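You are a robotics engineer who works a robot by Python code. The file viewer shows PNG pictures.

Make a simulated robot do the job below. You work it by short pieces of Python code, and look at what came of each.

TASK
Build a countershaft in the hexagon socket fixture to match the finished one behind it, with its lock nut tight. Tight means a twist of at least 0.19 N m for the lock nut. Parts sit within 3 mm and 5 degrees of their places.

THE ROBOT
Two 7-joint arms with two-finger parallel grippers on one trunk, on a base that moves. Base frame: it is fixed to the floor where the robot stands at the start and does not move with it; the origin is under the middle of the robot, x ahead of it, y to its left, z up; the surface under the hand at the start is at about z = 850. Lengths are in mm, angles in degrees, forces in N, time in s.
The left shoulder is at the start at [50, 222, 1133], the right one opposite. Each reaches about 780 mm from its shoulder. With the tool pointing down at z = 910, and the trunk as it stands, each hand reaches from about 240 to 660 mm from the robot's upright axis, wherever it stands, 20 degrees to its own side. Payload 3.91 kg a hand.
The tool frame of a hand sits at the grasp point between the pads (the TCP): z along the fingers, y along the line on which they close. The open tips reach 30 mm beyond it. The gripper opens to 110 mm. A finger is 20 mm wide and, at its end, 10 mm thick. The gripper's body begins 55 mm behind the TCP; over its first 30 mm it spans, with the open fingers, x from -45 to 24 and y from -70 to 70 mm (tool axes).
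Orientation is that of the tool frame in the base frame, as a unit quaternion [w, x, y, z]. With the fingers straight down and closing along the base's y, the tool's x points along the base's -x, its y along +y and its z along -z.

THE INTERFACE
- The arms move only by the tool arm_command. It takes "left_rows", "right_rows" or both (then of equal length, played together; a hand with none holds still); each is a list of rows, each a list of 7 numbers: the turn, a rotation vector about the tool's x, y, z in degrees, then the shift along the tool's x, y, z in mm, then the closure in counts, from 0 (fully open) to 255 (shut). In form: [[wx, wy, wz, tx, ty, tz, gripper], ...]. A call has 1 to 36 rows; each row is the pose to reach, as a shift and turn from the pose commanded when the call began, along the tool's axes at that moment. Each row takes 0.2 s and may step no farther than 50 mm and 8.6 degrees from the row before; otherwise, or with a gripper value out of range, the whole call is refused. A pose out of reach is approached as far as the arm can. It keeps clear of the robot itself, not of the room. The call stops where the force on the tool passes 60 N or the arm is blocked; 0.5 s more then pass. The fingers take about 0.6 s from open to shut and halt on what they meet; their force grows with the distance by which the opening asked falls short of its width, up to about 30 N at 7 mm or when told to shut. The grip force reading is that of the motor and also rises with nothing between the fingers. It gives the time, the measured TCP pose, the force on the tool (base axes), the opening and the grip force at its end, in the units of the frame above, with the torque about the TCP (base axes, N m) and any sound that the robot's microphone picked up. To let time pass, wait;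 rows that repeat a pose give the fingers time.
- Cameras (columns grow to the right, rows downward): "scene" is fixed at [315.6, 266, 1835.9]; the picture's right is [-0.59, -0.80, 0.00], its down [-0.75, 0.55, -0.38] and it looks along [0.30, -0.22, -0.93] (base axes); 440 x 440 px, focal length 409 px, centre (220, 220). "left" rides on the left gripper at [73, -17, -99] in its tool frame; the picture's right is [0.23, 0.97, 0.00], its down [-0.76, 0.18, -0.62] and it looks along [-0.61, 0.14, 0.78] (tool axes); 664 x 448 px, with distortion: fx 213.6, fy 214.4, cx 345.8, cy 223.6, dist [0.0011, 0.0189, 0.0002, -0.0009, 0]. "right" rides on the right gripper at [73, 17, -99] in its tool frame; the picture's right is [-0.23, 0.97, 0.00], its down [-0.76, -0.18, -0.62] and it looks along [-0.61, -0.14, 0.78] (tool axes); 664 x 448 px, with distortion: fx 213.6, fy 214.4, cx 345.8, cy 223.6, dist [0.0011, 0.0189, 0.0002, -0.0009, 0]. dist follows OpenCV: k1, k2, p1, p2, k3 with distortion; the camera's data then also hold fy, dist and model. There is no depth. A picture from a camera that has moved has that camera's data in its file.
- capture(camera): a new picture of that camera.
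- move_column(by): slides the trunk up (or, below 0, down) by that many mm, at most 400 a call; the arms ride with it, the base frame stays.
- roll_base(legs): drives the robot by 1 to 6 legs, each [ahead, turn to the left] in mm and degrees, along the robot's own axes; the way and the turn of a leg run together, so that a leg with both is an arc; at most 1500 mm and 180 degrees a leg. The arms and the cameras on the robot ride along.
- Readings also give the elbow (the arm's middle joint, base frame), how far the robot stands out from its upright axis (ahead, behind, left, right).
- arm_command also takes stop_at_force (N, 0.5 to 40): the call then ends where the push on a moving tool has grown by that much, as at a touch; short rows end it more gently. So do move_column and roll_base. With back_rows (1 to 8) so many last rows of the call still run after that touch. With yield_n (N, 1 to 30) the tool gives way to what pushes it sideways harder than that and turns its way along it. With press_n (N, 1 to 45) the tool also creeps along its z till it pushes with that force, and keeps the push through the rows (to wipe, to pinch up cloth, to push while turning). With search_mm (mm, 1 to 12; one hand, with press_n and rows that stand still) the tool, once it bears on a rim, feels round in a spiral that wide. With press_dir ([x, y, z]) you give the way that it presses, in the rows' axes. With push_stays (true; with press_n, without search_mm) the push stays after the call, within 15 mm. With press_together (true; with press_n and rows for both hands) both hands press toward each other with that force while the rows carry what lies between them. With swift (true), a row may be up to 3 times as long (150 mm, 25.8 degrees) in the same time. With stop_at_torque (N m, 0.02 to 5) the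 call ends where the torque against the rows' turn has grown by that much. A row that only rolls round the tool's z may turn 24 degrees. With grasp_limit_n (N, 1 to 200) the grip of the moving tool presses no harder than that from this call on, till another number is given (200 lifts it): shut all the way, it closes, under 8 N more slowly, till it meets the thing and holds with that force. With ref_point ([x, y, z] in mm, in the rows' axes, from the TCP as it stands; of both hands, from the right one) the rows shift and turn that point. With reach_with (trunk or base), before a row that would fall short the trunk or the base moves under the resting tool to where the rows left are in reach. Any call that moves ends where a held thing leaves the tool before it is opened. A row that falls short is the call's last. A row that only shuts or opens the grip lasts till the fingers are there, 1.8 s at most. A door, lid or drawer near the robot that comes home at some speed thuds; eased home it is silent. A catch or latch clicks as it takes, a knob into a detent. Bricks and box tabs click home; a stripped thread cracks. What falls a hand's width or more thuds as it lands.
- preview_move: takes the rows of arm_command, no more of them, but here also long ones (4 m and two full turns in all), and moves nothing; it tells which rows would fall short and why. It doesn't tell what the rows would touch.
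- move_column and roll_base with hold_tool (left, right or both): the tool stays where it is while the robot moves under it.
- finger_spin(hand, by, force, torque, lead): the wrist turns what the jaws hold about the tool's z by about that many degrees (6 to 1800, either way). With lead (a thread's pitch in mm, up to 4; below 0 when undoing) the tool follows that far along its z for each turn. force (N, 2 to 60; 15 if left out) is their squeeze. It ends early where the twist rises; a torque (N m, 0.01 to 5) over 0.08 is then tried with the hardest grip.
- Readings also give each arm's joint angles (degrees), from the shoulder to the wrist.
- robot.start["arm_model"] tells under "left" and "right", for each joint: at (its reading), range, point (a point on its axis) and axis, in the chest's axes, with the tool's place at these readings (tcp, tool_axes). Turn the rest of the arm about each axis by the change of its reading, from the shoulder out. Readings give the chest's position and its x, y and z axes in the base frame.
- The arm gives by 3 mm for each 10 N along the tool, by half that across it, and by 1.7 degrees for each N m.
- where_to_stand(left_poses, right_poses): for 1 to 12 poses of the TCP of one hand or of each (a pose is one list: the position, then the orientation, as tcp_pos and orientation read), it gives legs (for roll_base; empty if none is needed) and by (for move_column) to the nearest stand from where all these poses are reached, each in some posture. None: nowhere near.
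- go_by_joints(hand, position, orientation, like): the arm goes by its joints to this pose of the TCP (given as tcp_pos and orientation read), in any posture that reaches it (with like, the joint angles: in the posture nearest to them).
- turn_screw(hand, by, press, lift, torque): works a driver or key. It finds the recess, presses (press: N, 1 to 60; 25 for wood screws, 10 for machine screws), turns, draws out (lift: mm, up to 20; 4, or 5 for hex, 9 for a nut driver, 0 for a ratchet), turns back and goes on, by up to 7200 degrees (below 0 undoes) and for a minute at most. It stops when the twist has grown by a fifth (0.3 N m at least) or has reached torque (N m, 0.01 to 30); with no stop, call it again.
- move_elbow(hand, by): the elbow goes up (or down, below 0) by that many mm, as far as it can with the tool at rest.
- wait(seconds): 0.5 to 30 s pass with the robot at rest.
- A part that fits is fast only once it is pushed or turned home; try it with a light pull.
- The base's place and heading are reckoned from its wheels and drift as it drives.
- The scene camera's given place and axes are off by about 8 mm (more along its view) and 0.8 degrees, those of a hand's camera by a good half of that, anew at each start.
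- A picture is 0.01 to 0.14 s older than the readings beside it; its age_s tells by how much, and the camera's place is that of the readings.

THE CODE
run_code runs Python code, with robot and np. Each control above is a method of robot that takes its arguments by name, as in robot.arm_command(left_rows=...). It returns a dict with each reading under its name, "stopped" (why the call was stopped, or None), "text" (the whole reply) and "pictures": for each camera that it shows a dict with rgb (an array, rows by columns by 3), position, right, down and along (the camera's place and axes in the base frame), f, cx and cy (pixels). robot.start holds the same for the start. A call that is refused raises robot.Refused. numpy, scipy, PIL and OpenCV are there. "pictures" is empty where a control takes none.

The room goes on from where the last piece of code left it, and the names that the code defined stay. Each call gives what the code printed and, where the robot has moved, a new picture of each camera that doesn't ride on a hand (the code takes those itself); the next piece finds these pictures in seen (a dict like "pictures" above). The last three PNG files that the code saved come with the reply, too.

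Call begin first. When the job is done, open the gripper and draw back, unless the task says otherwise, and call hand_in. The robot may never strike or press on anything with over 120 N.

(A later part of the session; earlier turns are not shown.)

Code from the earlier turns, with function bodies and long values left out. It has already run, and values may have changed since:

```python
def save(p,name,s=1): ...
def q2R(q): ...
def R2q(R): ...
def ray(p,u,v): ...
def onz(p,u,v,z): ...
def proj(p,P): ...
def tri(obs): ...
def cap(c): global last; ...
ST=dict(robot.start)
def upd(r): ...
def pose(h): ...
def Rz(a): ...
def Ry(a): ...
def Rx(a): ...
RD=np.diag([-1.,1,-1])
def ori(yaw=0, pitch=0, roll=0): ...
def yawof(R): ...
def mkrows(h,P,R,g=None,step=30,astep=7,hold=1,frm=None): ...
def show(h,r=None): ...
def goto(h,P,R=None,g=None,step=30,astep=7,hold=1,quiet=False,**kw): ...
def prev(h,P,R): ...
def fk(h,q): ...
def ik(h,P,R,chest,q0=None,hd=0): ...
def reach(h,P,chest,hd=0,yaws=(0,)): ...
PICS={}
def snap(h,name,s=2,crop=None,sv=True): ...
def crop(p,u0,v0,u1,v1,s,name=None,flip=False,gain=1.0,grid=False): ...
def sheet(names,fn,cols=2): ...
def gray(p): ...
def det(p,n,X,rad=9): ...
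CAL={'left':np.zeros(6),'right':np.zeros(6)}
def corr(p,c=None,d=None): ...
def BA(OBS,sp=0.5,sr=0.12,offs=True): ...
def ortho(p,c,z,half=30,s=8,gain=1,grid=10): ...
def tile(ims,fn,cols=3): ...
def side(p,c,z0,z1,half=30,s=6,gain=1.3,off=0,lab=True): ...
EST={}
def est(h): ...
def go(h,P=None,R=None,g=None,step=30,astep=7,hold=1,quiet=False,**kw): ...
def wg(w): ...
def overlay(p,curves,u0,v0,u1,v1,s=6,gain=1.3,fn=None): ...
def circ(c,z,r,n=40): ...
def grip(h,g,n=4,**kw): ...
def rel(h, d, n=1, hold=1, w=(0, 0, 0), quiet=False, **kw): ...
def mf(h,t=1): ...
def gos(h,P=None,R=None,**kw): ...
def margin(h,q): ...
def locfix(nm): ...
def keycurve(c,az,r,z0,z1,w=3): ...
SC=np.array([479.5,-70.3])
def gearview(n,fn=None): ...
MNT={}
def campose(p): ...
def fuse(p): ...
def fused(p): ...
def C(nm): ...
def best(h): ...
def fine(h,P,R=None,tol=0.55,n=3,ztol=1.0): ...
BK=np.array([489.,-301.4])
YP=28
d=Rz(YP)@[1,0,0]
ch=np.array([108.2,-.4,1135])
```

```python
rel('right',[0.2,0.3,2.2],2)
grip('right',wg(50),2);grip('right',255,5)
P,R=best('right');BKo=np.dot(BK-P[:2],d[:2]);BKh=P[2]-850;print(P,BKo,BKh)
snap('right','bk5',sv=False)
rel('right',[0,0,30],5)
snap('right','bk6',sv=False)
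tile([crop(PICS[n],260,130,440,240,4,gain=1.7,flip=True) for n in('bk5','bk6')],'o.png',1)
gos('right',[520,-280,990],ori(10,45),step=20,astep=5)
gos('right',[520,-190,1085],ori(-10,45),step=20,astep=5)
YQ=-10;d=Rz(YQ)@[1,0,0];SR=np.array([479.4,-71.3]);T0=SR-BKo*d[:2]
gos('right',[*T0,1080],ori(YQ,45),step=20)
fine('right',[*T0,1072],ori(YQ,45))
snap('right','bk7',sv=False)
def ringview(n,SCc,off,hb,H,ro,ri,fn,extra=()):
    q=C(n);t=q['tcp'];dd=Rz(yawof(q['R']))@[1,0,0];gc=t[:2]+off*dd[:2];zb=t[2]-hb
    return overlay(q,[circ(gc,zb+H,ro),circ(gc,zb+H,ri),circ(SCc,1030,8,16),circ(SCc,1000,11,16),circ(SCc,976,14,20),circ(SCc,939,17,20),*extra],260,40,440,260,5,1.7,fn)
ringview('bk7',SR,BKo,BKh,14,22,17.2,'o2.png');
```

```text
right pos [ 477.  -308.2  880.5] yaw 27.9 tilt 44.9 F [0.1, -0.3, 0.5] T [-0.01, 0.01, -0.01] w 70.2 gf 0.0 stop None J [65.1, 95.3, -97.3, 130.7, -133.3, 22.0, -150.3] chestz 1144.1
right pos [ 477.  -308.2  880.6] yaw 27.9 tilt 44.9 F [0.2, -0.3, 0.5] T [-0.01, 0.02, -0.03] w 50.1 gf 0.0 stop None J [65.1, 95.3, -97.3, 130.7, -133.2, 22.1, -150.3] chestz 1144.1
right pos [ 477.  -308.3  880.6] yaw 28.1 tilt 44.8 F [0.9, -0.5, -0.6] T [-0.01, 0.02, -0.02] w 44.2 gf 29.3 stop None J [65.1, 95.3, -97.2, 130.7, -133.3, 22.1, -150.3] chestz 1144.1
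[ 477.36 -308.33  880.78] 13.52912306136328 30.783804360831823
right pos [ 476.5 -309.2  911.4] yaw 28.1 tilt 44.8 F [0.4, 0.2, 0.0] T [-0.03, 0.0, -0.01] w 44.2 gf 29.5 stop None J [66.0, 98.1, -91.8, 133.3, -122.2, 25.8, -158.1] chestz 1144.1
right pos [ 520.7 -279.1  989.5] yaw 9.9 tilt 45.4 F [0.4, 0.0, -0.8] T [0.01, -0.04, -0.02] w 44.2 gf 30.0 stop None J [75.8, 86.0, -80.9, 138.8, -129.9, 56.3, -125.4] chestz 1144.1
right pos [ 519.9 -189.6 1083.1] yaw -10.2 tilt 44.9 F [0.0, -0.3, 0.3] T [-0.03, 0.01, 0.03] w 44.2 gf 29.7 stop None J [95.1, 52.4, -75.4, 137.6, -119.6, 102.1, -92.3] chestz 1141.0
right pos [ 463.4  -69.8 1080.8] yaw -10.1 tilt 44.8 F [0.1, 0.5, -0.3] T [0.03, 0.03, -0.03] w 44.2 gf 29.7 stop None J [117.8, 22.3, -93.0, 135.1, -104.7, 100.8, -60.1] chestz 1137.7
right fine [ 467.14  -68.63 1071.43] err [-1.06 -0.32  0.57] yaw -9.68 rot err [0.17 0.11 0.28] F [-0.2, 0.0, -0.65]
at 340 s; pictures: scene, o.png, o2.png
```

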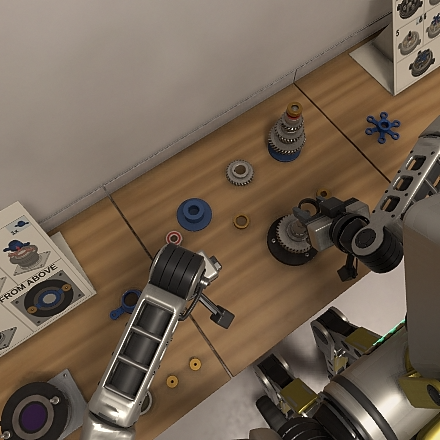

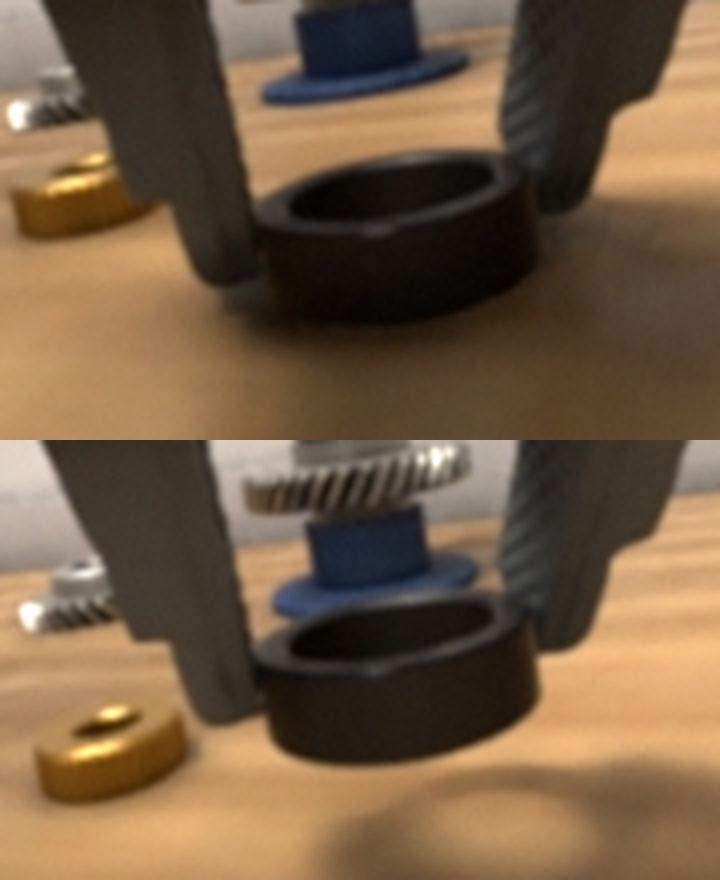

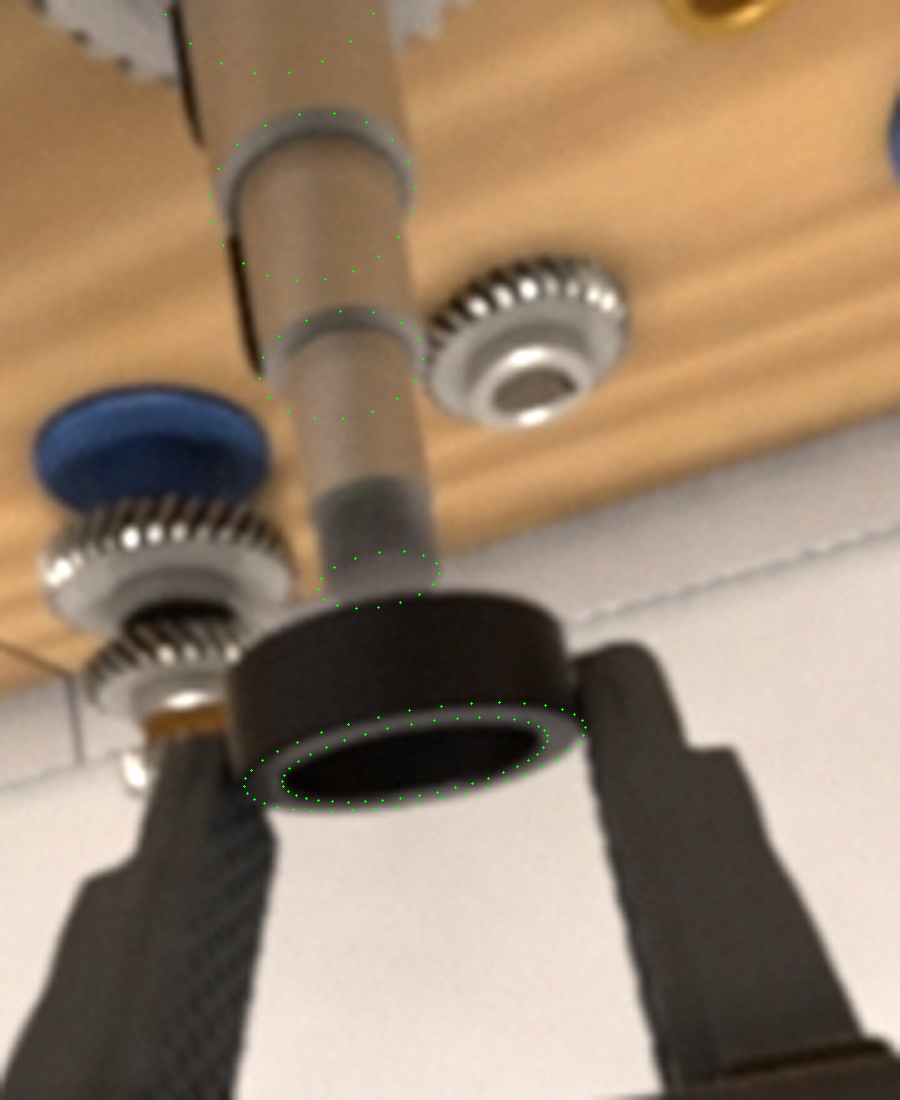

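```python
gos('right',[*T0,1000],ori(YQ,45),step=5,stop_at_force=3)
fine('right',[*T0,997],ori(YQ,45))
snap('right','bk8',sv=False);ringview('bk8',SR,BKo,BKh,14,22,17.2,'o2.png')
r=rel('right',[0,0,-23],20,stop_at_force=3);mf('right')
if not r['stopped']: fine('right',[*T0,974],ori(YQ,45))
```

```text
right pos [ 466.1  -68.7 1000.2] yaw -10.1 tilt 45.1 F [0.6, 0.8, -0.3] T [0.01, 0.03, 0.01] w 44.2 gf 30.0 stop None J [108.8, 18.6, -105.0, 137.5, -119.7, 99.4, -51.3] chestz 1137.7
right fine [466.26 -69.1  996.95] err [-0.18  0.15  0.05] yaw -10.05 rot err [ 0.02 -0.15 -0.1 ] F [0.39, -0.25, -0.53]
right pos [465.6 -68.8 973. ] yaw -9.9 tilt 44.8 F [-0.1, -0.1, -1.2] T [0.0, 0.02, 0.0] w 44.2 gf 29.7 stop None J [105.6, 17.5, -109.1, 136.9, -124.7, 98.4, -49.3] chestz 1137.7
  meanF [-0.14, 0.1, -0.57] T [-0.02, 0.06, 0.01] [465.6 -68.8 973.3]
right fine [466.27 -68.68 973.58] err [-0.19 -0.28  0.42] yaw -10.03 rot err [ 0.04 -0.19 -0.09] F [0.57, -0.05, -0.45]
at 353 s; pictures: scene, o2.png
```

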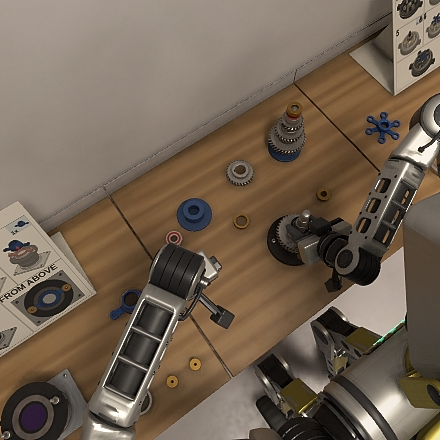

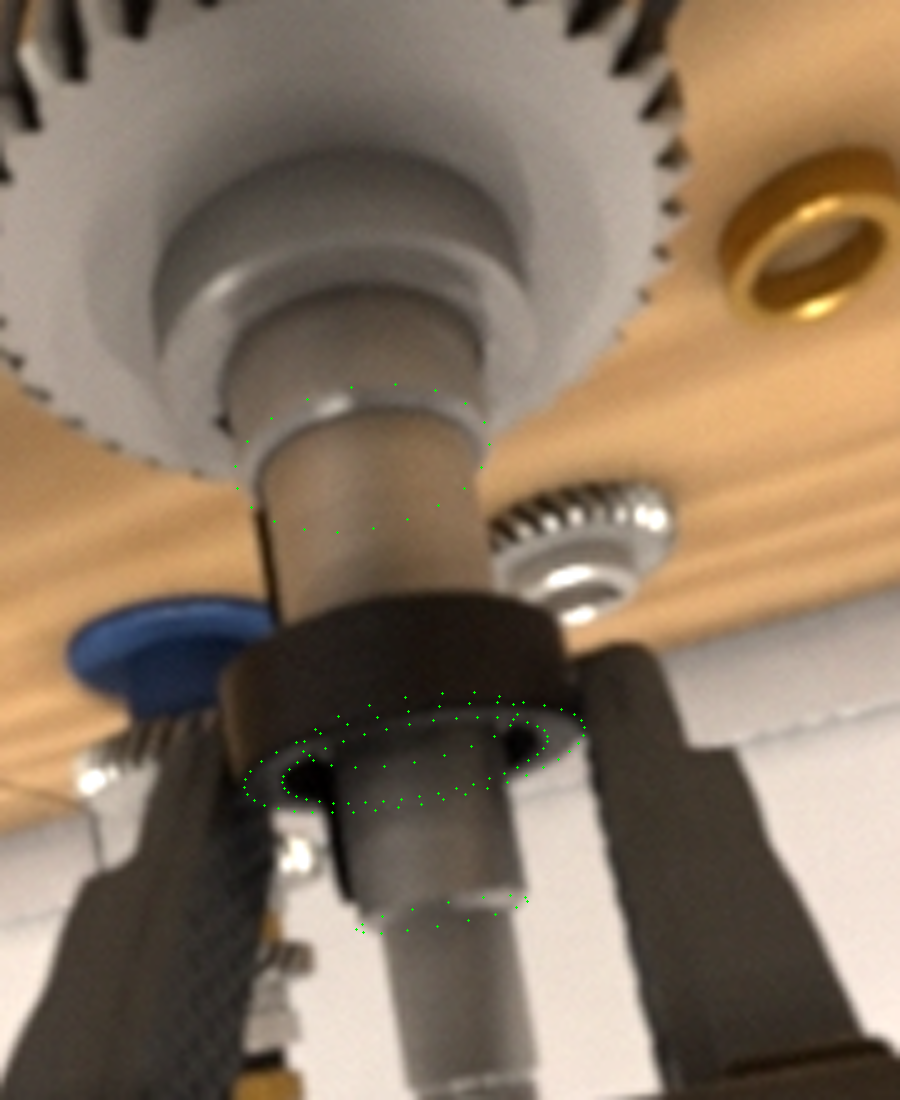

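```python
r=rel('right',[0,0,-21],21,stop_at_force=5);mf('right');print(best('right')[0])
snap('right','bk9',sv=False);crop(PICS['bk9'],260,110,440,260,5,'o.png',flip=True,gain=1.7);
```

```text
right pos [464.8 -66.8 957.3] yaw -9.9 tilt 44.8 F [0.1, 0.1, 0.9] T [-0.05, -0.04, -0.01] w 44.2 gf 30.4 stop stopped in row 20 (right hand): the force on the tool changed by as much as was asked; the commanded pose now lies on the row's line, as far along as the tool got J [103.6, 16.5, -111.6, 136.3, -127.8, 98.1, -47.9] chestz 1137.7
  >> stopped in row 20 (right hand): the force on the tool changed by as much as was asked; the commanded pose now lies on the row's line, as far along as the tool got
  meanF [0.17, 0.03, 0.08] T [0.01, 0.01, 0.01] [464.8 -66.8 957.3]
[466.11 -67.28 957.33]
at 359 s; pictures: scene, o.png
```

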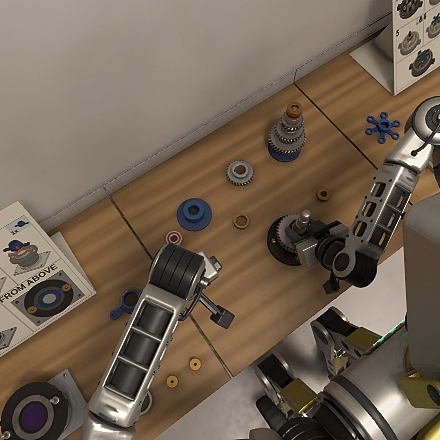

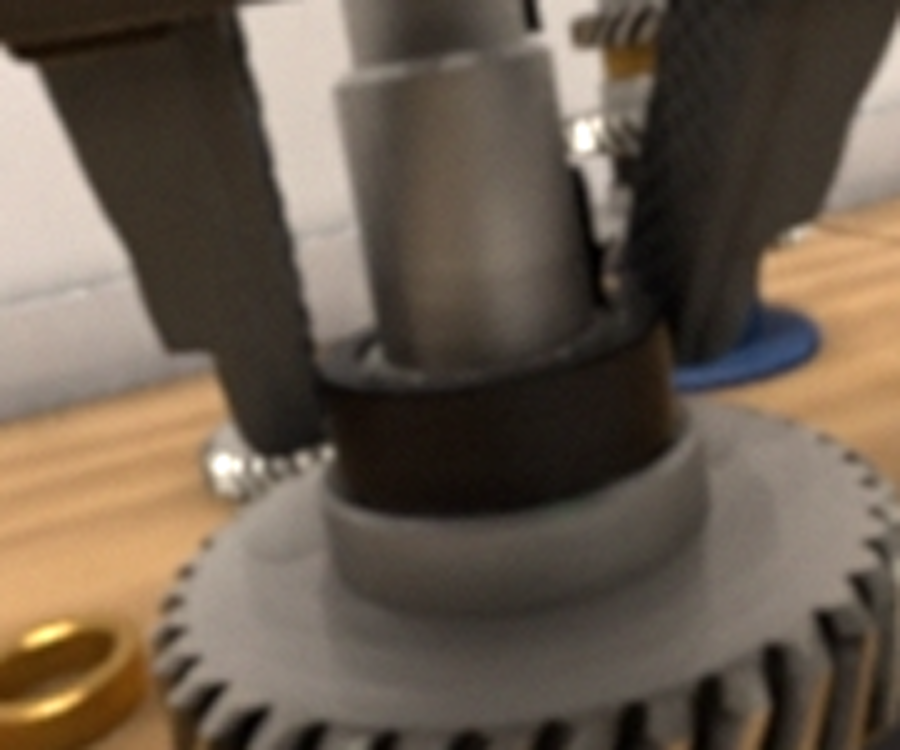

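```python
grip('right',wg(52),2);grip('right',wg(80),2)
rel('right',[-5,0,130],13,stop_at_force=5)
gos('right',[560,-90,1100],ori(0,10))
GM=np.array([706,-74.5])
for z in (1000,940,895): print(prev('right',[*GM,z],ori(0)))
print(ik('right',[*GM,895],ori(0),np.array(ST['chest position'])))
```

```text
right pos [464.8 -66.8 957.3] yaw -9.9 tilt 44.8 F [-0.5, 0.2, -0.7] T [0.01, 0.02, 0.02] w 52.0 gf 0.0 stop None J [103.6, 16.5, -111.6, 136.3, -127.8, 98.1, -47.9] chestz 1137.7
right pos [464.8 -66.8 957.3] yaw -9.9 tilt 44.8 F [-0.1, 0.1, -0.7] T [0.02, 0.0, 0.0] w 80.2 gf 0.0 stop None J [103.6, 16.5, -111.6, 136.3, -127.8, 98.1, -47.9] chestz 1137.7
right pos [ 459.8  -68.3 1087.3] yaw -9.9 tilt 44.8 F [-0.1, 0.2, -0.6] T [-0.03, 0.03, -0.02] w 80.2 gf 0.1 stop None J [121.5, 22.3, -94.0, 135.0, -101.9, 98.5, -59.9] chestz 1137.5
right pos [ 560.7  -91.1 1100.2] yaw -0.1 tilt 9.8 F [0.1, -0.9, 0.7] T [-0.06, -0.01, 0.0] w 80.2 gf 0.1 stop None J [111.5, 28.7, -89.3, 96.0, -78.9, 95.0, -112.2] chestz 1137.5
every row is in reach
every row is in reach
every row is in reach
(array([  86.87,    2.05,  -97.61,   35.44,  -85.5 ,   82.97, -146.68]), np.float64(9.577527723666669e-05))
at 368 s; pictures: scene
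```

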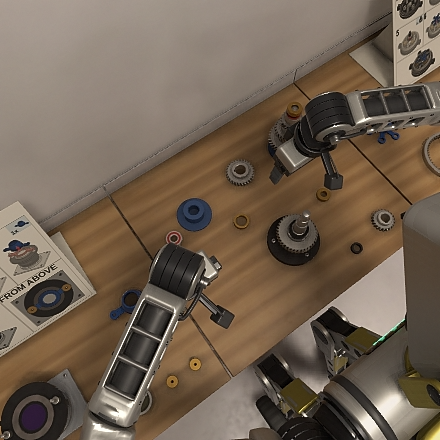

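```python
gos('right',[690,-70,1060],ori(10),g=0)
gos('right',[*GM,935],ori(10),step=20);snap('right','gm1',sv=False);print(ST['right_elbow'])
gos('right',[*GM,935],ori(-75));snap('right','gm2',sv=False)
gos('right',[680,-80,935],ori(-150));snap('right','gm3',sv=False)
tile([ortho(C(n),GM,874,26,8,1.3) for n in ('gm1','gm2','gm3')],'o.png',3)
```

```text
right pos [ 691.6  -71.1 1060.2] yaw 10.1 tilt 0.3 F [-0.4, -0.5, 0.8] T [0.02, -0.01, -0.03] w 110.2 gf 0.1 stop None J [102.7, 3.4, -92.2, 38.9, -81.0, 98.9, -154.3] chestz 1137.5
right pos [706.7 -73.4 936.7] yaw 10.2 tilt 0.4 F [-1.0, -0.5, -0.6] T [0.02, -0.03, 0.0] w 110.2 gf 0.0 stop None J [90.7, 2.6, -95.6, 36.9, -85.4, 87.0, -156.1] chestz 1137.5
[458.0, -216.5, 1141.8]
right pos [707.  -74.6 935.2] yaw -75.4 tilt 0.3 F [-0.3, -1.0, 0.1] T [-0.03, -0.02, 0.0] w 110.2 gf 0.0 stop None J [90.6, 2.5, -96.2, 36.2, -84.4, 87.0, -71.2] chestz 1137.5
right pos [679.8 -81.2 934.5] yaw -150.2 tilt 0.4 F [-0.4, -0.8, -0.2] T [-0.01, -0.04, 0.01] w 110.2 gf 0.1 stop None J [92.1, 10.9, -99.0, 54.1, -83.4, 83.9, 12.8] chestz 1143.2
at 379 s; pictures: scene, o.png
```

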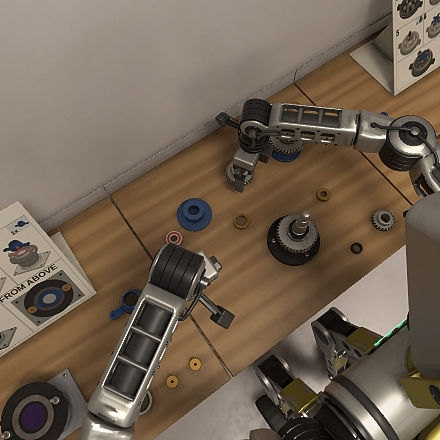

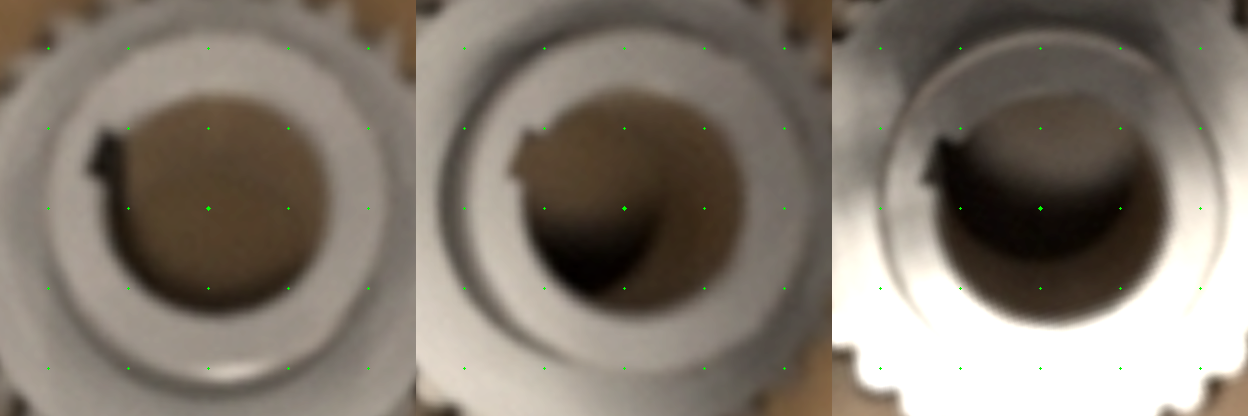

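```python
GM=np.array([706.4,-75.7]);YP=-20
gos('right',[*GM,930],ori(YP),g=wg(56))
gos('right',[*GM,912],ori(YP),step=8)
fine('right',[*GM,910],ori(YP))
snap('right','gm4',sv=False)
r=rel('right',[0,0,-22],22,stop_at_force=3);print(best('right')[0])
snap('right','gm5',sv=False)
tile([ortho(C(n),GM,874,36,7,1.3) for n in ('gm4','gm5')],'o.png',2)
```

```text
right pos [706.  -75.4 929.6] yaw -19.9 tilt 0.2 F [0.2, 0.2, 0.2] T [0.01, 0.01, -0.01] w 56.6 gf 0.1 stop None J [89.3, 2.6, -95.5, 36.4, -85.7, 86.3, -126.6] chestz 1143.2
right pos [705.5 -73.3 911.9] yaw -19.9 tilt 0.2 F [-0.5, -0.3, 0.1] T [-0.01, 0.01, 0.0] w 56.6 gf 0.1 stop None J [87.5, 1.9, -96.0, 34.9, -86.2, 84.6, -127.2] chestz 1143.2
right fine [706.9  -75.33 910.27] err [-0.5  -0.37 -0.27] yaw -19.86 rot err [-0.07  0.13  0.14] F [-0.02, -0.29, 0.28]
right pos [705.8 -75.7 892.7] yaw -19.8 tilt 0.2 F [-0.5, 0.3, 0.5] T [0.0, 0.01, 0.03] w 56.6 gf 0.0 stop stopped in row 20 (right hand): the force on the tool changed by as much as was asked; the commanded pose now lies on the row's line, as far along as the tool got J [85.7, 1.8, -96.7, 34.7, -87.1, 82.6, -127.2] chestz 1143.2
  >> stopped in row 20 (right hand): the force on the tool changed by as much as was asked; the commanded pose now lies on the row's line, as far along as the tool got
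[706.04 -75.39 892.68]
at 394 s; pictures: scene, o.png
```

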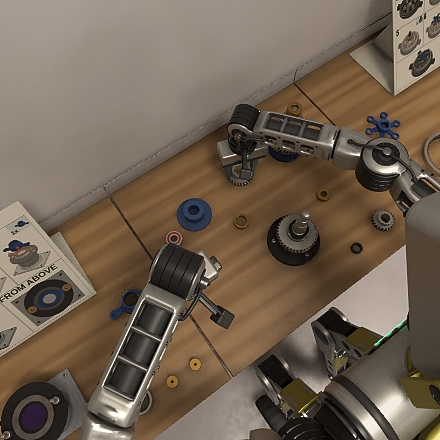

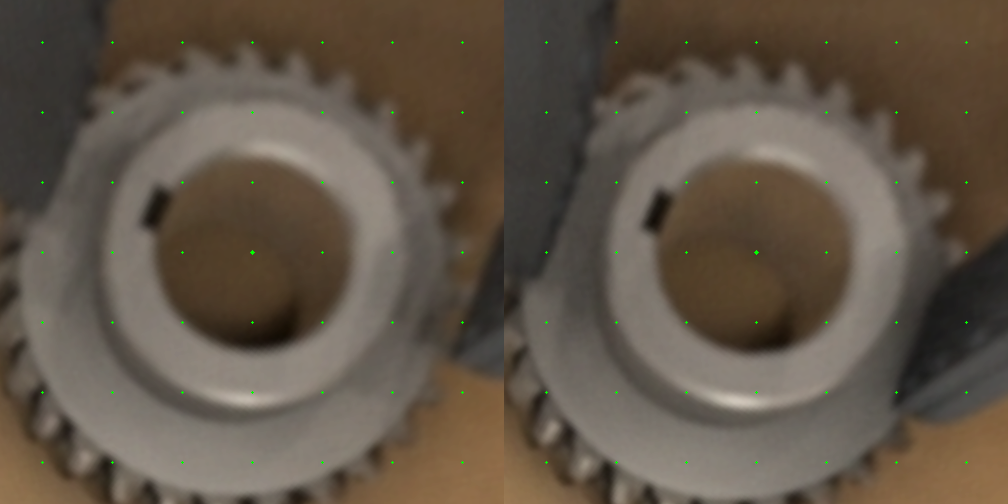

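```python
rel('right',[0.3,0,1.2],2)
grip('right',wg(48),2);grip('right',255,5)
P,R=best('right');GMh=P[2]-850;print(P,GMh)
snap('right','gm6',sv=False)
rel('right',[0,0,25],6);mf('right')
snap('right','gm7',sv=False)
def inhand(n,depth,half=26,s=10,gain=1.3):
    # view in the tool plane 'depth' beyond the TCP; up = -tool x (yaw direction), left = +tool y
    p=PICS[n];h=p['hand'];m,A=MNT[h];c=CAL[h];q=dict(p);q['R']=RD;q['tcp']=np.zeros(3);q['position']=RD@m;q['right'],q['down'],q['along']=(RD@A).T
    return ortho(corr(q),[0,0],-depth,half,s,gain)
tile([inhand(n,GMh-24) for n in ('gm6','gm7')],'o.png',2)
```

```text
right pos [705.7 -75.3 894. ] yaw -19.8 tilt 0.2 F [-0.5, 0.0, 0.3] T [0.01, -0.02, 0.01] w 56.6 gf 0.0 stop None J [85.8, 1.8, -96.6, 34.8, -87.1, 82.7, -127.2] chestz 1143.2
right pos [705.9 -75.8 894.2] yaw -20.0 tilt 0.1 F [-0.8, -0.2, 0.2] T [0.03, -0.01, 0.0] w 47.7 gf 0.2 stop None J [85.8, 1.7, -96.5, 34.2, -86.9, 82.9, -127.6] chestz 1143.2
right pos [705.9 -75.6 894.1] yaw -20.0 tilt 0.1 F [-0.4, 0.1, 0.0] T [0.02, 0.02, 0.0] w 43.4 gf 30.2 stop None J [85.8, 1.7, -96.5, 34.2, -86.9, 82.8, -127.6] chestz 1143.2
[706.2  -75.67 894.07] 44.07188783076219
right pos [704.9 -74.2 918.2] yaw -20.0 tilt 0.1 F [-0.6, -0.1, -4.0] T [-0.02, 0.02, 0.03] w 43.4 gf 30.1 stop None J [88.2, 2.5, -95.8, 36.1, -86.2, 85.1, -126.6] chestz 1143.2
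  meanF [0.15, 0.18, -4.37] T [0.0, -0.04, -0.01] [704.9 -74.4 918.2]
at 402 s; pictures: scene, o.png
```

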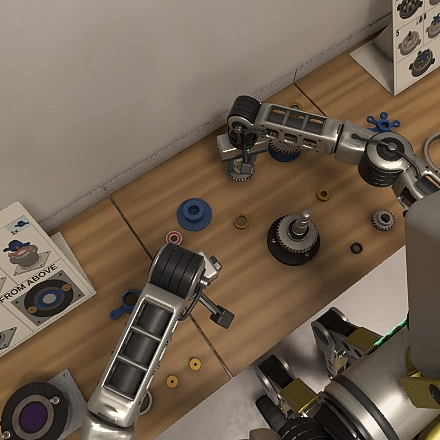

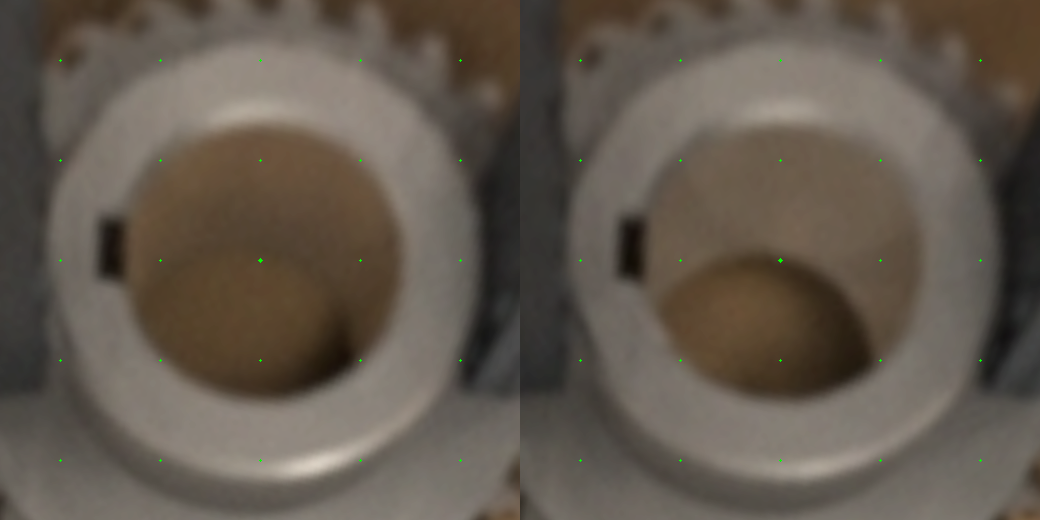

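```python
gos('right',[680,-75,1020],ori(YP),step=20)
gos('right',[590,-72,1095],ori(-90),step=15,astep=6)
YQ=-176.2
gos('right',[*SR,1095],ori(YQ),step=15,astep=6)
fine('right',[*SR,1084],ori(YQ))
snap('right','gm8',sv=False)
def shaftview(n,SCc,fn,extra=(),box=(280,100,420,260),s=6):
    return overlay(C(n),[circ(SCc,1030.5,8,16),*extra],*box,s,1.5,fn)
shaftview('gm8',SR,'o.png');print(locfix('gm8'))
print(prev('right',[*SR,980],ori(YQ)))
```

```text
right pos [ 680.8  -77.5 1021.3] yaw -20.0 tilt 0.1 F [0.2, -0.9, -3.4] T [0.01, -0.01, 0.0] w 43.4 gf 30.2 stop None J [98.4, 8.7, -92.4, 49.6, -82.9, 94.6, -119.2] chestz 1143.2
right pos [ 590.1  -72.5 1094.5] yaw -90.0 tilt 0.2 F [0.1, 0.7, -4.2] T [0.01, 0.02, 0.01] w 43.4 gf 30.3 stop None J [108.2, 20.1, -90.0, 78.6, -74.5, 99.1, -30.4] chestz 1143.2
right pos [ 479.6  -71.4 1094.8] yaw -176.2 tilt 0.4 F [0.0, -0.1, -4.4] T [-0.02, -0.02, -0.01] w 43.4 gf 30.1 stop None J [119.4, 28.3, -96.5, 106.7, -63.5, 90.1, 73.0] chestz 1143.0
right fine [ 479.9   -70.91 1084.28] err [-0.5  -0.39 -0.28] yaw -176.13 rot err [0.08 0.32 0.07] F [0.02, 0.08, -3.87]
screw offsets []
None
every row is in reach
at 414 s; pictures: scene, o.png
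```

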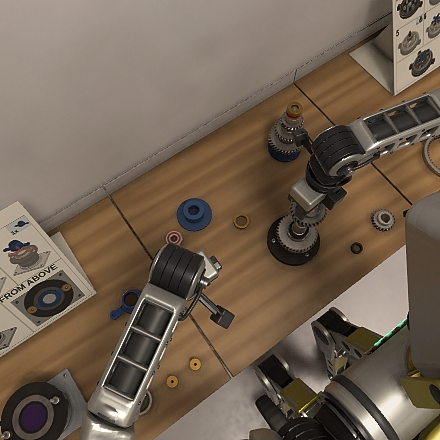

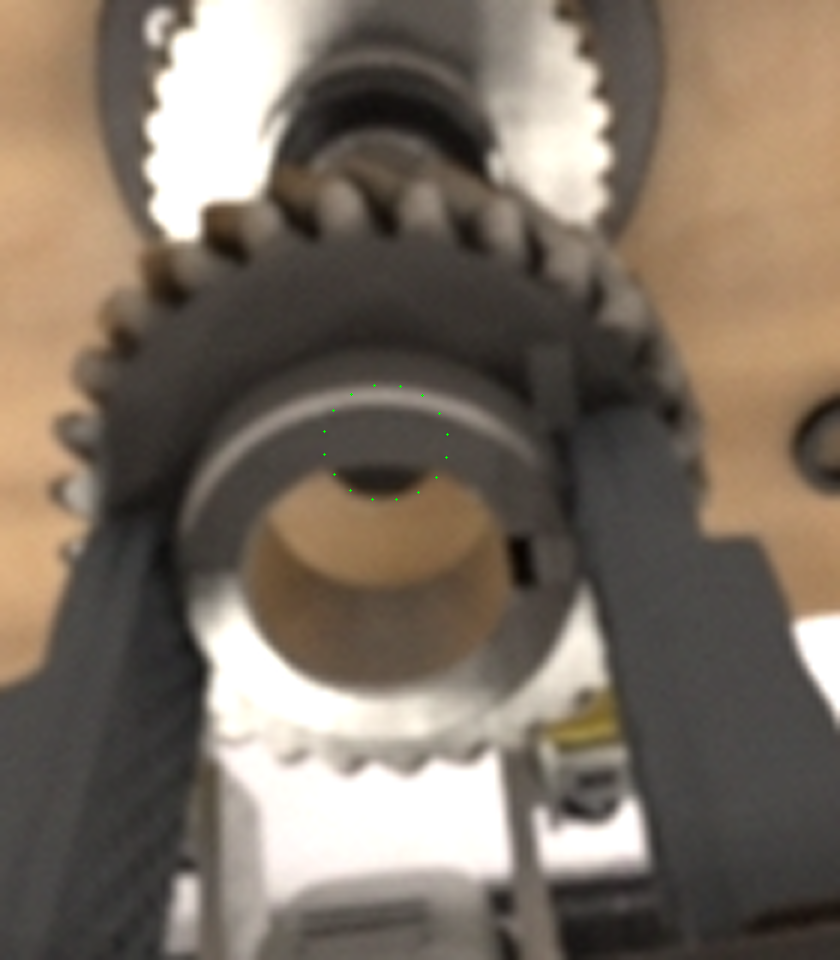

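```python
gos('right',[*SR,1051],ori(YQ),step=4,stop_at_force=3)
fine('right',[*SR,1050.5],ori(YQ))
snap('right','gm9',sv=False)
gos('right',[*SR,1025],ori(YQ),step=3,stop_at_force=3)
fine('right',[*SR,1024],ori(YQ))
snap('right','gm10',sv=False)
tile([inhand('gm9',GMh-24),inhand('gm10',GMh-24),inhand('gm10',1024-1030.5)],'o.png',3)
```

```text
right pos [ 478.5  -70.5 1052.4] yaw -176.2 tilt 0.4 F [0.3, 0.3, -4.2] T [-0.02, -0.02, 0.03] w 43.4 gf 29.9 stop None J [116.0, 28.8, -100.3, 110.1, -67.7, 84.8, 74.2] chestz 1142.9
right fine [ 479.55  -70.99 1050.65] err [-0.15 -0.31 -0.15] yaw -176.06 rot err [ 0.08 -0.27  0.14] F [0.21, -0.36, -4.06]
right pos [ 479.2  -71.2 1025.5] yaw -176.1 tilt 0.3 F [0.2, 0.2, -3.5] T [0.01, 0.03, 0.0] w 43.4 gf 29.9 stop None J [113.5, 28.5, -102.3, 111.5, -71.3, 82.1, 75.6] chestz 1142.9
right fine [ 479.9   -71.64 1024.21] err [-0.5   0.34 -0.21] yaw -176.01 rot err [0.13 0.27 0.19] F [0.18, -0.1, -4.06]
at 425 s; pictures: scene, o.png
```

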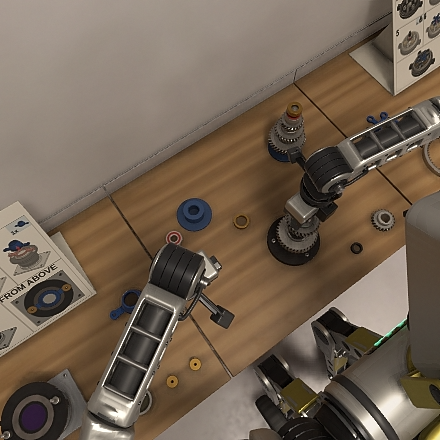

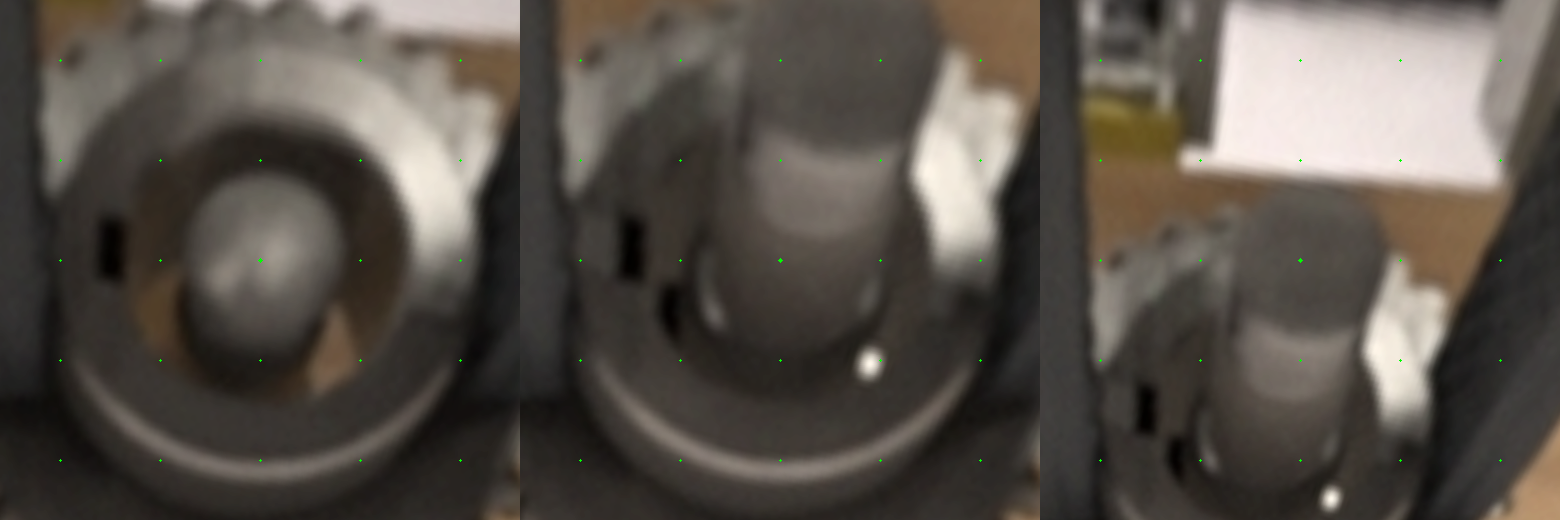

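```python
r=rel('right',[0,0,-14],14,stop_at_force=5);mf('right')
if not r['stopped']:
    r=rel('right',[0,0,-14],14,stop_at_force=6);mf('right')
print(best('right')[0])
```

```text
right pos [ 480.   -71.  1015.5] yaw -176.0 tilt 0.4 F [-0.9, 1.9, -3.7] T [0.06, 0.03, -0.02] w 43.4 gf 29.7 stop stopped in row 10 (right hand): the force on the tool changed by as much as was asked; the commanded pose now lies on the row's line, as far along as the tool got J [112.5, 28.3, -102.7, 111.6, -71.9, 81.6, 75.5] chestz 1142.8
  >> stopped in row 10 (right hand): the force on the tool changed by as much as was asked; the commanded pose now lies on the row's line, as far along as the tool got
  meanF [-0.63, 1.66, -3.48] T [0.09, 0.05, 0.02] [ 480.1  -71.9 1018.7]
[ 479.97  -71.86 1017.92]
at 429 s; pictures: scene
```

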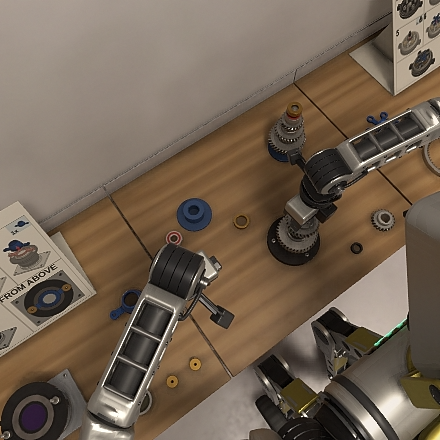

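```python
rel('right',[-0.4,0.9,0],1);mf('right')
r=rel('right',[0,0,-10],12,stop_at_force=6);mf('right')
print(best('right')[0])
```

```text
right pos [ 479.8  -71.1 1016.9] yaw -176.1 tilt 0.2 F [0.3, 0.5, -3.9] T [0.02, 0.04, 0.01] w 43.4 gf 30.0 stop None J [112.6, 28.4, -102.7, 111.7, -71.9, 81.6, 75.6] chestz 1142.8
  meanF [0.03, 0.96, -3.36] T [0.01, 0.03, -0.03] [ 479.9  -71.  1016.6]
right pos [ 479.2  -69.2 1007.1] yaw -176.0 tilt 0.4 F [-0.9, -0.5, -3.5] T [0.02, 0.01, -0.02] w 43.4 gf 30.0 stop None J [111.6, 28.2, -103.4, 111.9, -73.1, 80.7, 75.9] chestz 1142.8
  meanF [-0.33, 0.11, -4.0] T [0.02, 0.0, 0.01] [ 479.2  -69.2 1007. ]
[ 479.31  -70.37 1006.65]
at 435 s; pictures: scene
```

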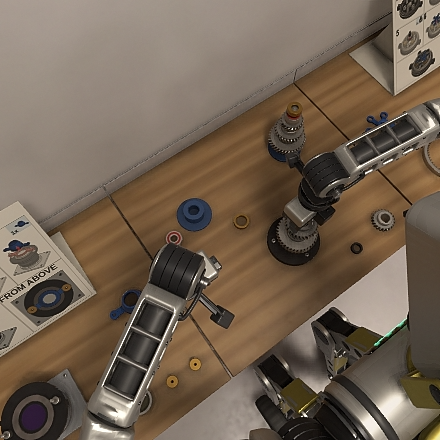

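```python
r=rel('right',[0,0,-13],14,stop_at_force=7);mf('right')
if not r['stopped']:
    r=rel('right',[0,0,-14],14,stop_at_force=10);mf('right')
print(best('right')[0])
```

```text
right pos [478.8 -70.4 994. ] yaw -176.0 tilt 0.4 F [0.0, -0.5, -4.4] T [-0.02, 0.02, 0.03] w 43.4 gf 30.5 stop None J [110.1, 28.1, -104.5, 112.3, -74.9, 79.3, 76.5] chestz 1142.9
  meanF [-0.78, -0.01, -3.64] T [0.01, 0.03, -0.02] [478.8 -70.4 994. ]
right pos [477.9 -70.6 984.5] yaw -176.0 tilt 0.1 F [-0.3, -0.9, 4.0] T [-0.11, 0.03, -0.02] w 43.4 gf 30.3 stop None J [109.1, 28.1, -105.2, 112.9, -76.6, 78.2, 77.0] chestz 1142.9
  meanF [-0.6, -0.36, 4.6] T [-0.11, 0.02, 0.0] [477.9 -70.6 984.5]
[479.2  -70.77 983.99]
at 444 s; pictures: scene
```

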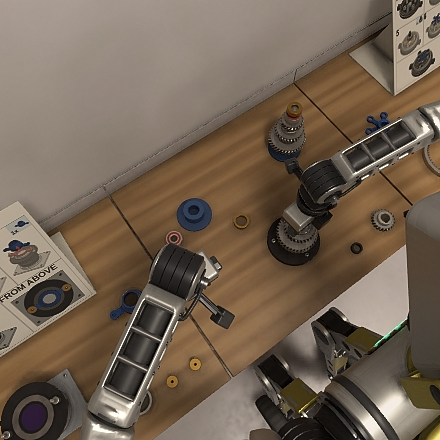

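```python
SR=np.array([479.3,-70.7])
rel('right',[0,0,1.5],1)
grip('right',wg(50),2);grip('right',wg(75),2)
snap('right','gm11',sv=False);crop(PICS['gm11'],270,100,430,270,5,'o2.png',gain=1.5)
rel('right',[0,0,105],8)
gos('right',[580,-20,1090],ori(-90))
BR=np.array([593.,2.])
gos('right',[*BR,930],ori(-90),step=20);snap('right','br1',sv=False)
gos('right',[*BR,930],ori(-170));snap('right','br2',sv=False)
tile([ortho(C(n),BR,862,26,8,1.3) for n in ('br1','br2')],'o.png',2)
```

```text
right pos [477.9 -70.6 984.5] yaw -176.0 tilt 0.1 F [-0.4, -0.8, 1.9] T [-0.11, -0.05, 0.0] w 43.4 gf 29.7 stop None J [109.1, 28.1, -105.2, 112.9, -76.6, 78.2, 77.0] chestz 1142.8
right pos [477.9 -70.7 984.7] yaw -176.0 tilt 0.1 F [0.1, 0.2, -0.4] T [0.01, -0.02, -0.01] w 50.3 gf 0.0 stop None J [109.1, 28.2, -105.1, 112.9, -76.5, 78.2, 76.9] chestz 1142.9
right pos [477.9 -70.7 984.7] yaw -176.0 tilt 0.1 F [-0.7, 0.0, -0.3] T [0.0, 0.0, -0.01] w 75.4 gf 0.1 stop None J [109.1, 28.2, -105.1, 112.9, -76.5, 78.2, 76.9] chestz 1142.9
right pos [ 478.6  -70.8 1088. ] yaw -175.8 tilt 0.2 F [0.1, -1.3, -0.8] T [-0.01, -0.02, 0.01] w 75.4 gf 0.0 stop None J [117.9, 28.4, -96.3, 107.2, -64.5, 89.7, 73.2] chestz 1142.8
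right pos [ 582.4  -19.5 1089.4] yaw -90.2 tilt 0.4 F [-1.0, 0.6, -0.2] T [-0.05, -0.01, -0.02] w 75.4 gf 0.2 stop None J [107.5, 11.8, -89.7, 74.4, -74.2, 98.6, -26.2] chestz 1142.4
right pos [594.   -0.1 931.2] yaw -90.2 tilt 0.3 F [0.9, 0.5, -0.3] T [-0.04, 0.01, -0.01] w 75.4 gf 0.0 stop None J [92.9, 8.7, -99.1, 74.6, -85.2, 82.4, -24.6] chestz 1145.6
right pos [593.8   2.6 929.5] yaw -170.4 tilt 0.2 F [0.0, 0.5, 0.6] T [0.0, 0.01, -0.03] w 75.4 gf 0.0 stop None J [93.5, 8.3, -100.3, 73.9, -83.7, 81.5, 55.0] chestz 1145.6
at 458 s; pictures: scene, o2.png, o.png
```

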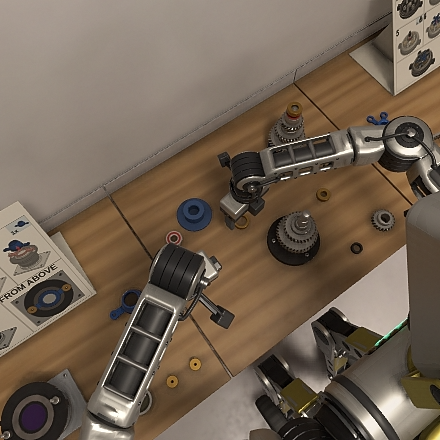

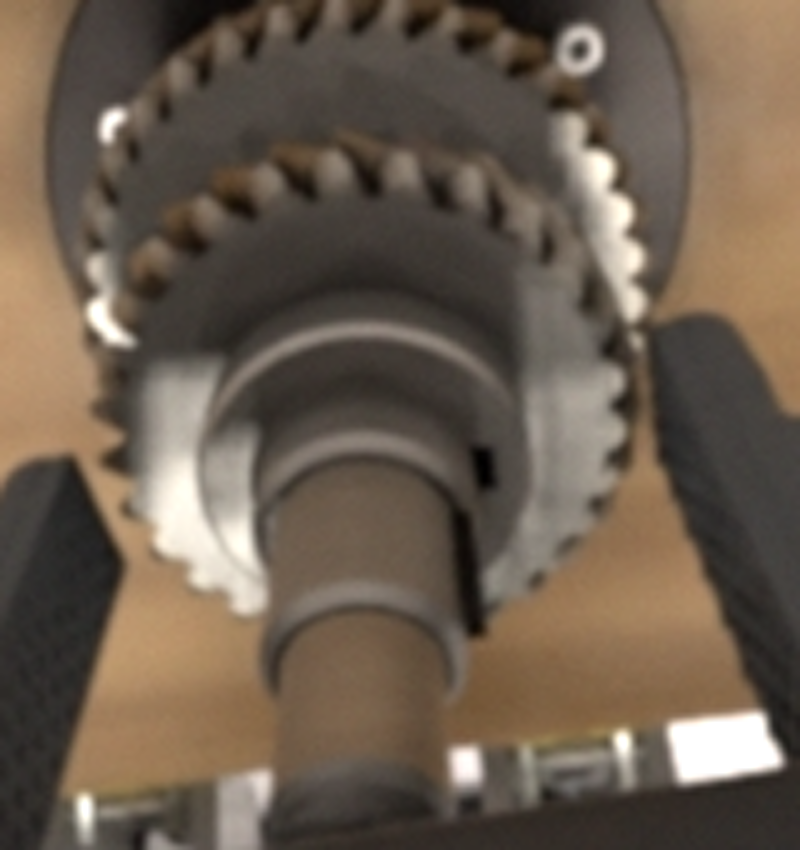

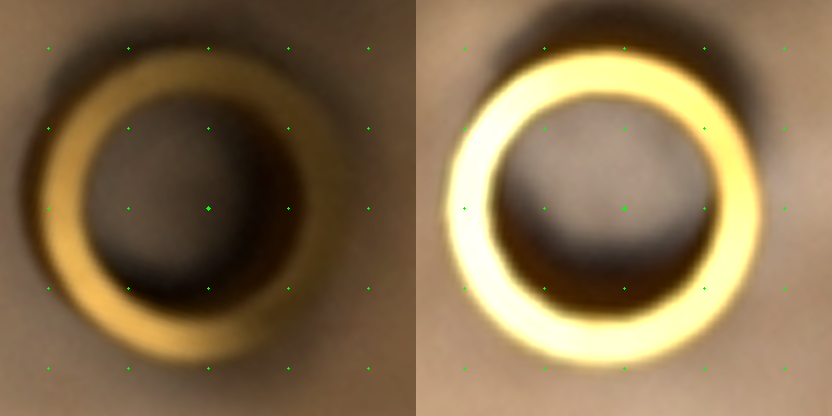

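```python
BR=np.array([593.2,4.1]);YP=-170
def clear(h,P,R):
    ch=np.array(ST['chest position']);q,e=ik(h,P,R,ch);pts=np.array(fk(h,q)[2])+ch
    out=[]
    for X in ([479.4,-70.7,1031],[680,-221,1027]):
        a,b=pts[3],pts[5];t=np.clip(np.dot(X-a,b-a)/np.dot(b-a,b-a),0,1);out.append(np.linalg.norm(a+t*(b-a)-X))
    return out
cl=clear('right',[*BR,880],ori(YP));print(cl,ST['right_elbow']);assert cl[0]>75
gos('right',[*BR,900],ori(YP),g=wg(54),step=8)
fine('right',[*BR,898],ori(YP))
r=rel('right',[0,0,-22],22,stop_at_force=3);print(best('right')[0])
rel('right',[0,0,2],2)
snap('right','br3',sv=False)
tile([inhand('br3',pose('right')[0][2]-862,30)],'o.png',1)
```

```text
[np.float64(90.03807164778146), np.float64(201.12202047513742)] [453.8, -247.9, 1159.0]
right pos [591.4   4.7 899. ] yaw -169.7 tilt 0.4 F [-0.5, -0.2, 1.2] T [0.0, -0.01, -0.01] w 53.5 gf 0.0 stop None J [90.6, 7.5, -102.2, 73.4, -86.2, 78.7, 55.1] chestz 1145.6
right fine [593.56   4.18 898.03] err [-0.36 -0.08 -0.03] yaw -169.81 rot err [-0.02  0.02  0.19] F [0.27, -0.04, 0.2]
right pos [592.7   5.3 879.8] yaw -169.8 tilt 0.0 F [0.3, -0.2, 0.6] T [0.02, 0.05, 0.02] w 53.5 gf 0.0 stop stopped in row 22 (right hand): the force on the tool changed by as much as was asked; the commanded pose now lies on the row's line, as far along as the tool got J [88.6, 6.8, -103.0, 71.8, -87.2, 77.1, 54.6] chestz 1145.6
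  >> stopped in row 22 (right hand): the force on the tool changed by as much as was asked; the commanded pose now lies on the row's line, as far along as the tool got
[593.66   5.27 880.05]
right pos [593.3   7.  880.9] yaw -169.8 tilt 0.0 F [0.3, -1.1, -0.4] T [0.02, -0.02, 0.01] w 53.5 gf 0.2 stop None J [88.7, 6.8, -102.9, 71.9, -87.2, 77.2, 54.6] chestz 1145.6
at 470 s; pictures: scene, o.png
```

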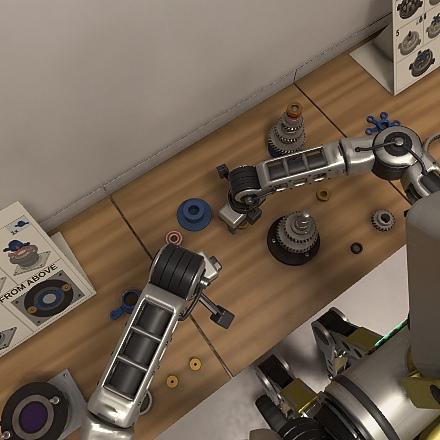

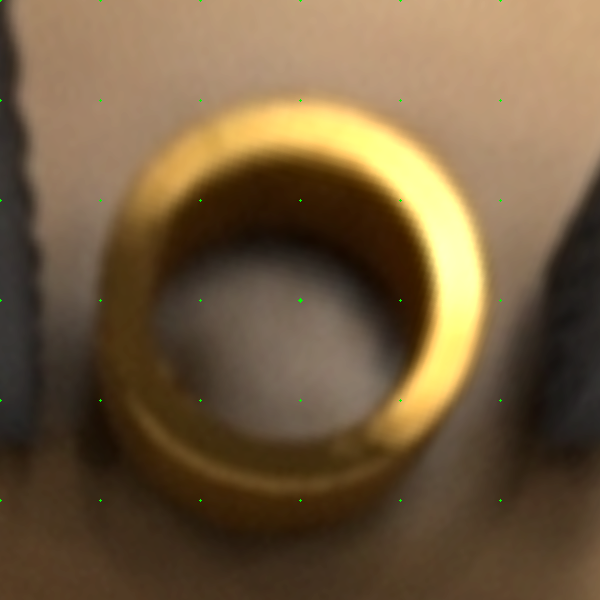

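```python
grip('right',wg(44),2);grip('right',255,5)
P,R=best('right');BRh=P[2]-850;print(P,BRh)
rel('right',[0,0,60],5)
snap('right','br4',sv=False)
gos('right',[590,0,1085],ori(YP))
gos('right',[*SR,1085],ori(-176),step=20)
fine('right',[*SR,1072],ori(-176))
gos('right',[*SR,1051],ori(-176),step=4,stop_at_force=3)
fine('right',[*SR,1050.5],ori(-176))
snap('right','br5',sv=False)
tile([inhand('br4',BRh-12),inhand('br5',BRh-12)],'o.png',2)
```

```text
right pos [593.3   7.1 881.4] yaw -169.8 tilt 0.1 F [-0.7, -0.3, 1.0] T [0.01, 0.0, -0.04] w 43.6 gf 0.0 stop None J [88.8, 6.8, -102.9, 71.9, -87.2, 77.2, 54.6] chestz 1145.6
right pos [593.3   7.1 881.3] yaw -169.8 tilt 0.1 F [-0.1, 0.6, -0.5] T [-0.03, -0.02, -0.04] w 38.1 gf 30.0 stop None J [88.8, 6.8, -102.9, 71.9, -87.2, 77.2, 54.7] chestz 1145.6
[593.63   5.82 881.46] 31.462558150785412
right pos [593.5   4.3 942.6] yaw -169.8 tilt 0.0 F [0.4, -0.5, 0.1] T [-0.01, 0.0, -0.03] w 38.1 gf 30.1 stop None J [94.5, 7.9, -99.3, 73.9, -83.3, 83.0, 54.9] chestz 1145.6
right pos [ 590.5    1.2 1084.4] yaw -169.8 tilt 0.0 F [0.6, 0.3, -0.8] T [-0.01, -0.02, 0.02] w 38.1 gf 29.7 stop None J [107.4, 7.7, -91.0, 69.7, -74.3, 97.2, 52.6] chestz 1145.6
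right pos [ 479.7  -70.6 1084.1] yaw -176.2 tilt 0.3 F [0.2, -0.4, -0.2] T [0.0, -0.02, -0.01] w 38.1 gf 29.7 stop None J [110.3, 28.5, -88.2, 107.1, -69.3, 95.5, 76.0] chestz 1145.6
right fine [ 479.25  -69.98 1071.77] err [ 0.05 -0.72  0.23] yaw -175.79 rot err [ 0.09 -0.03  0.21] F [0.26, 0.19, -0.65]
right pos [ 477.6  -72.  1051.6] yaw -176.2 tilt 0.0 F [-0.4, -0.3, -0.8] T [0.0, -0.02, 0.01] w 38.1 gf 29.8 stop None J [108.0, 29.4, -91.6, 110.5, -72.8, 91.4, 77.3] chestz 1146.9
right fine [ 479.31  -70.61 1051.12] err [-0.01 -0.09 -0.62] yaw -176.04 rot err [-0.14 -0.17 -0.04] F [-0.05, 0.4, -0.64]
at 486 s; pictures: scene, o.png
```

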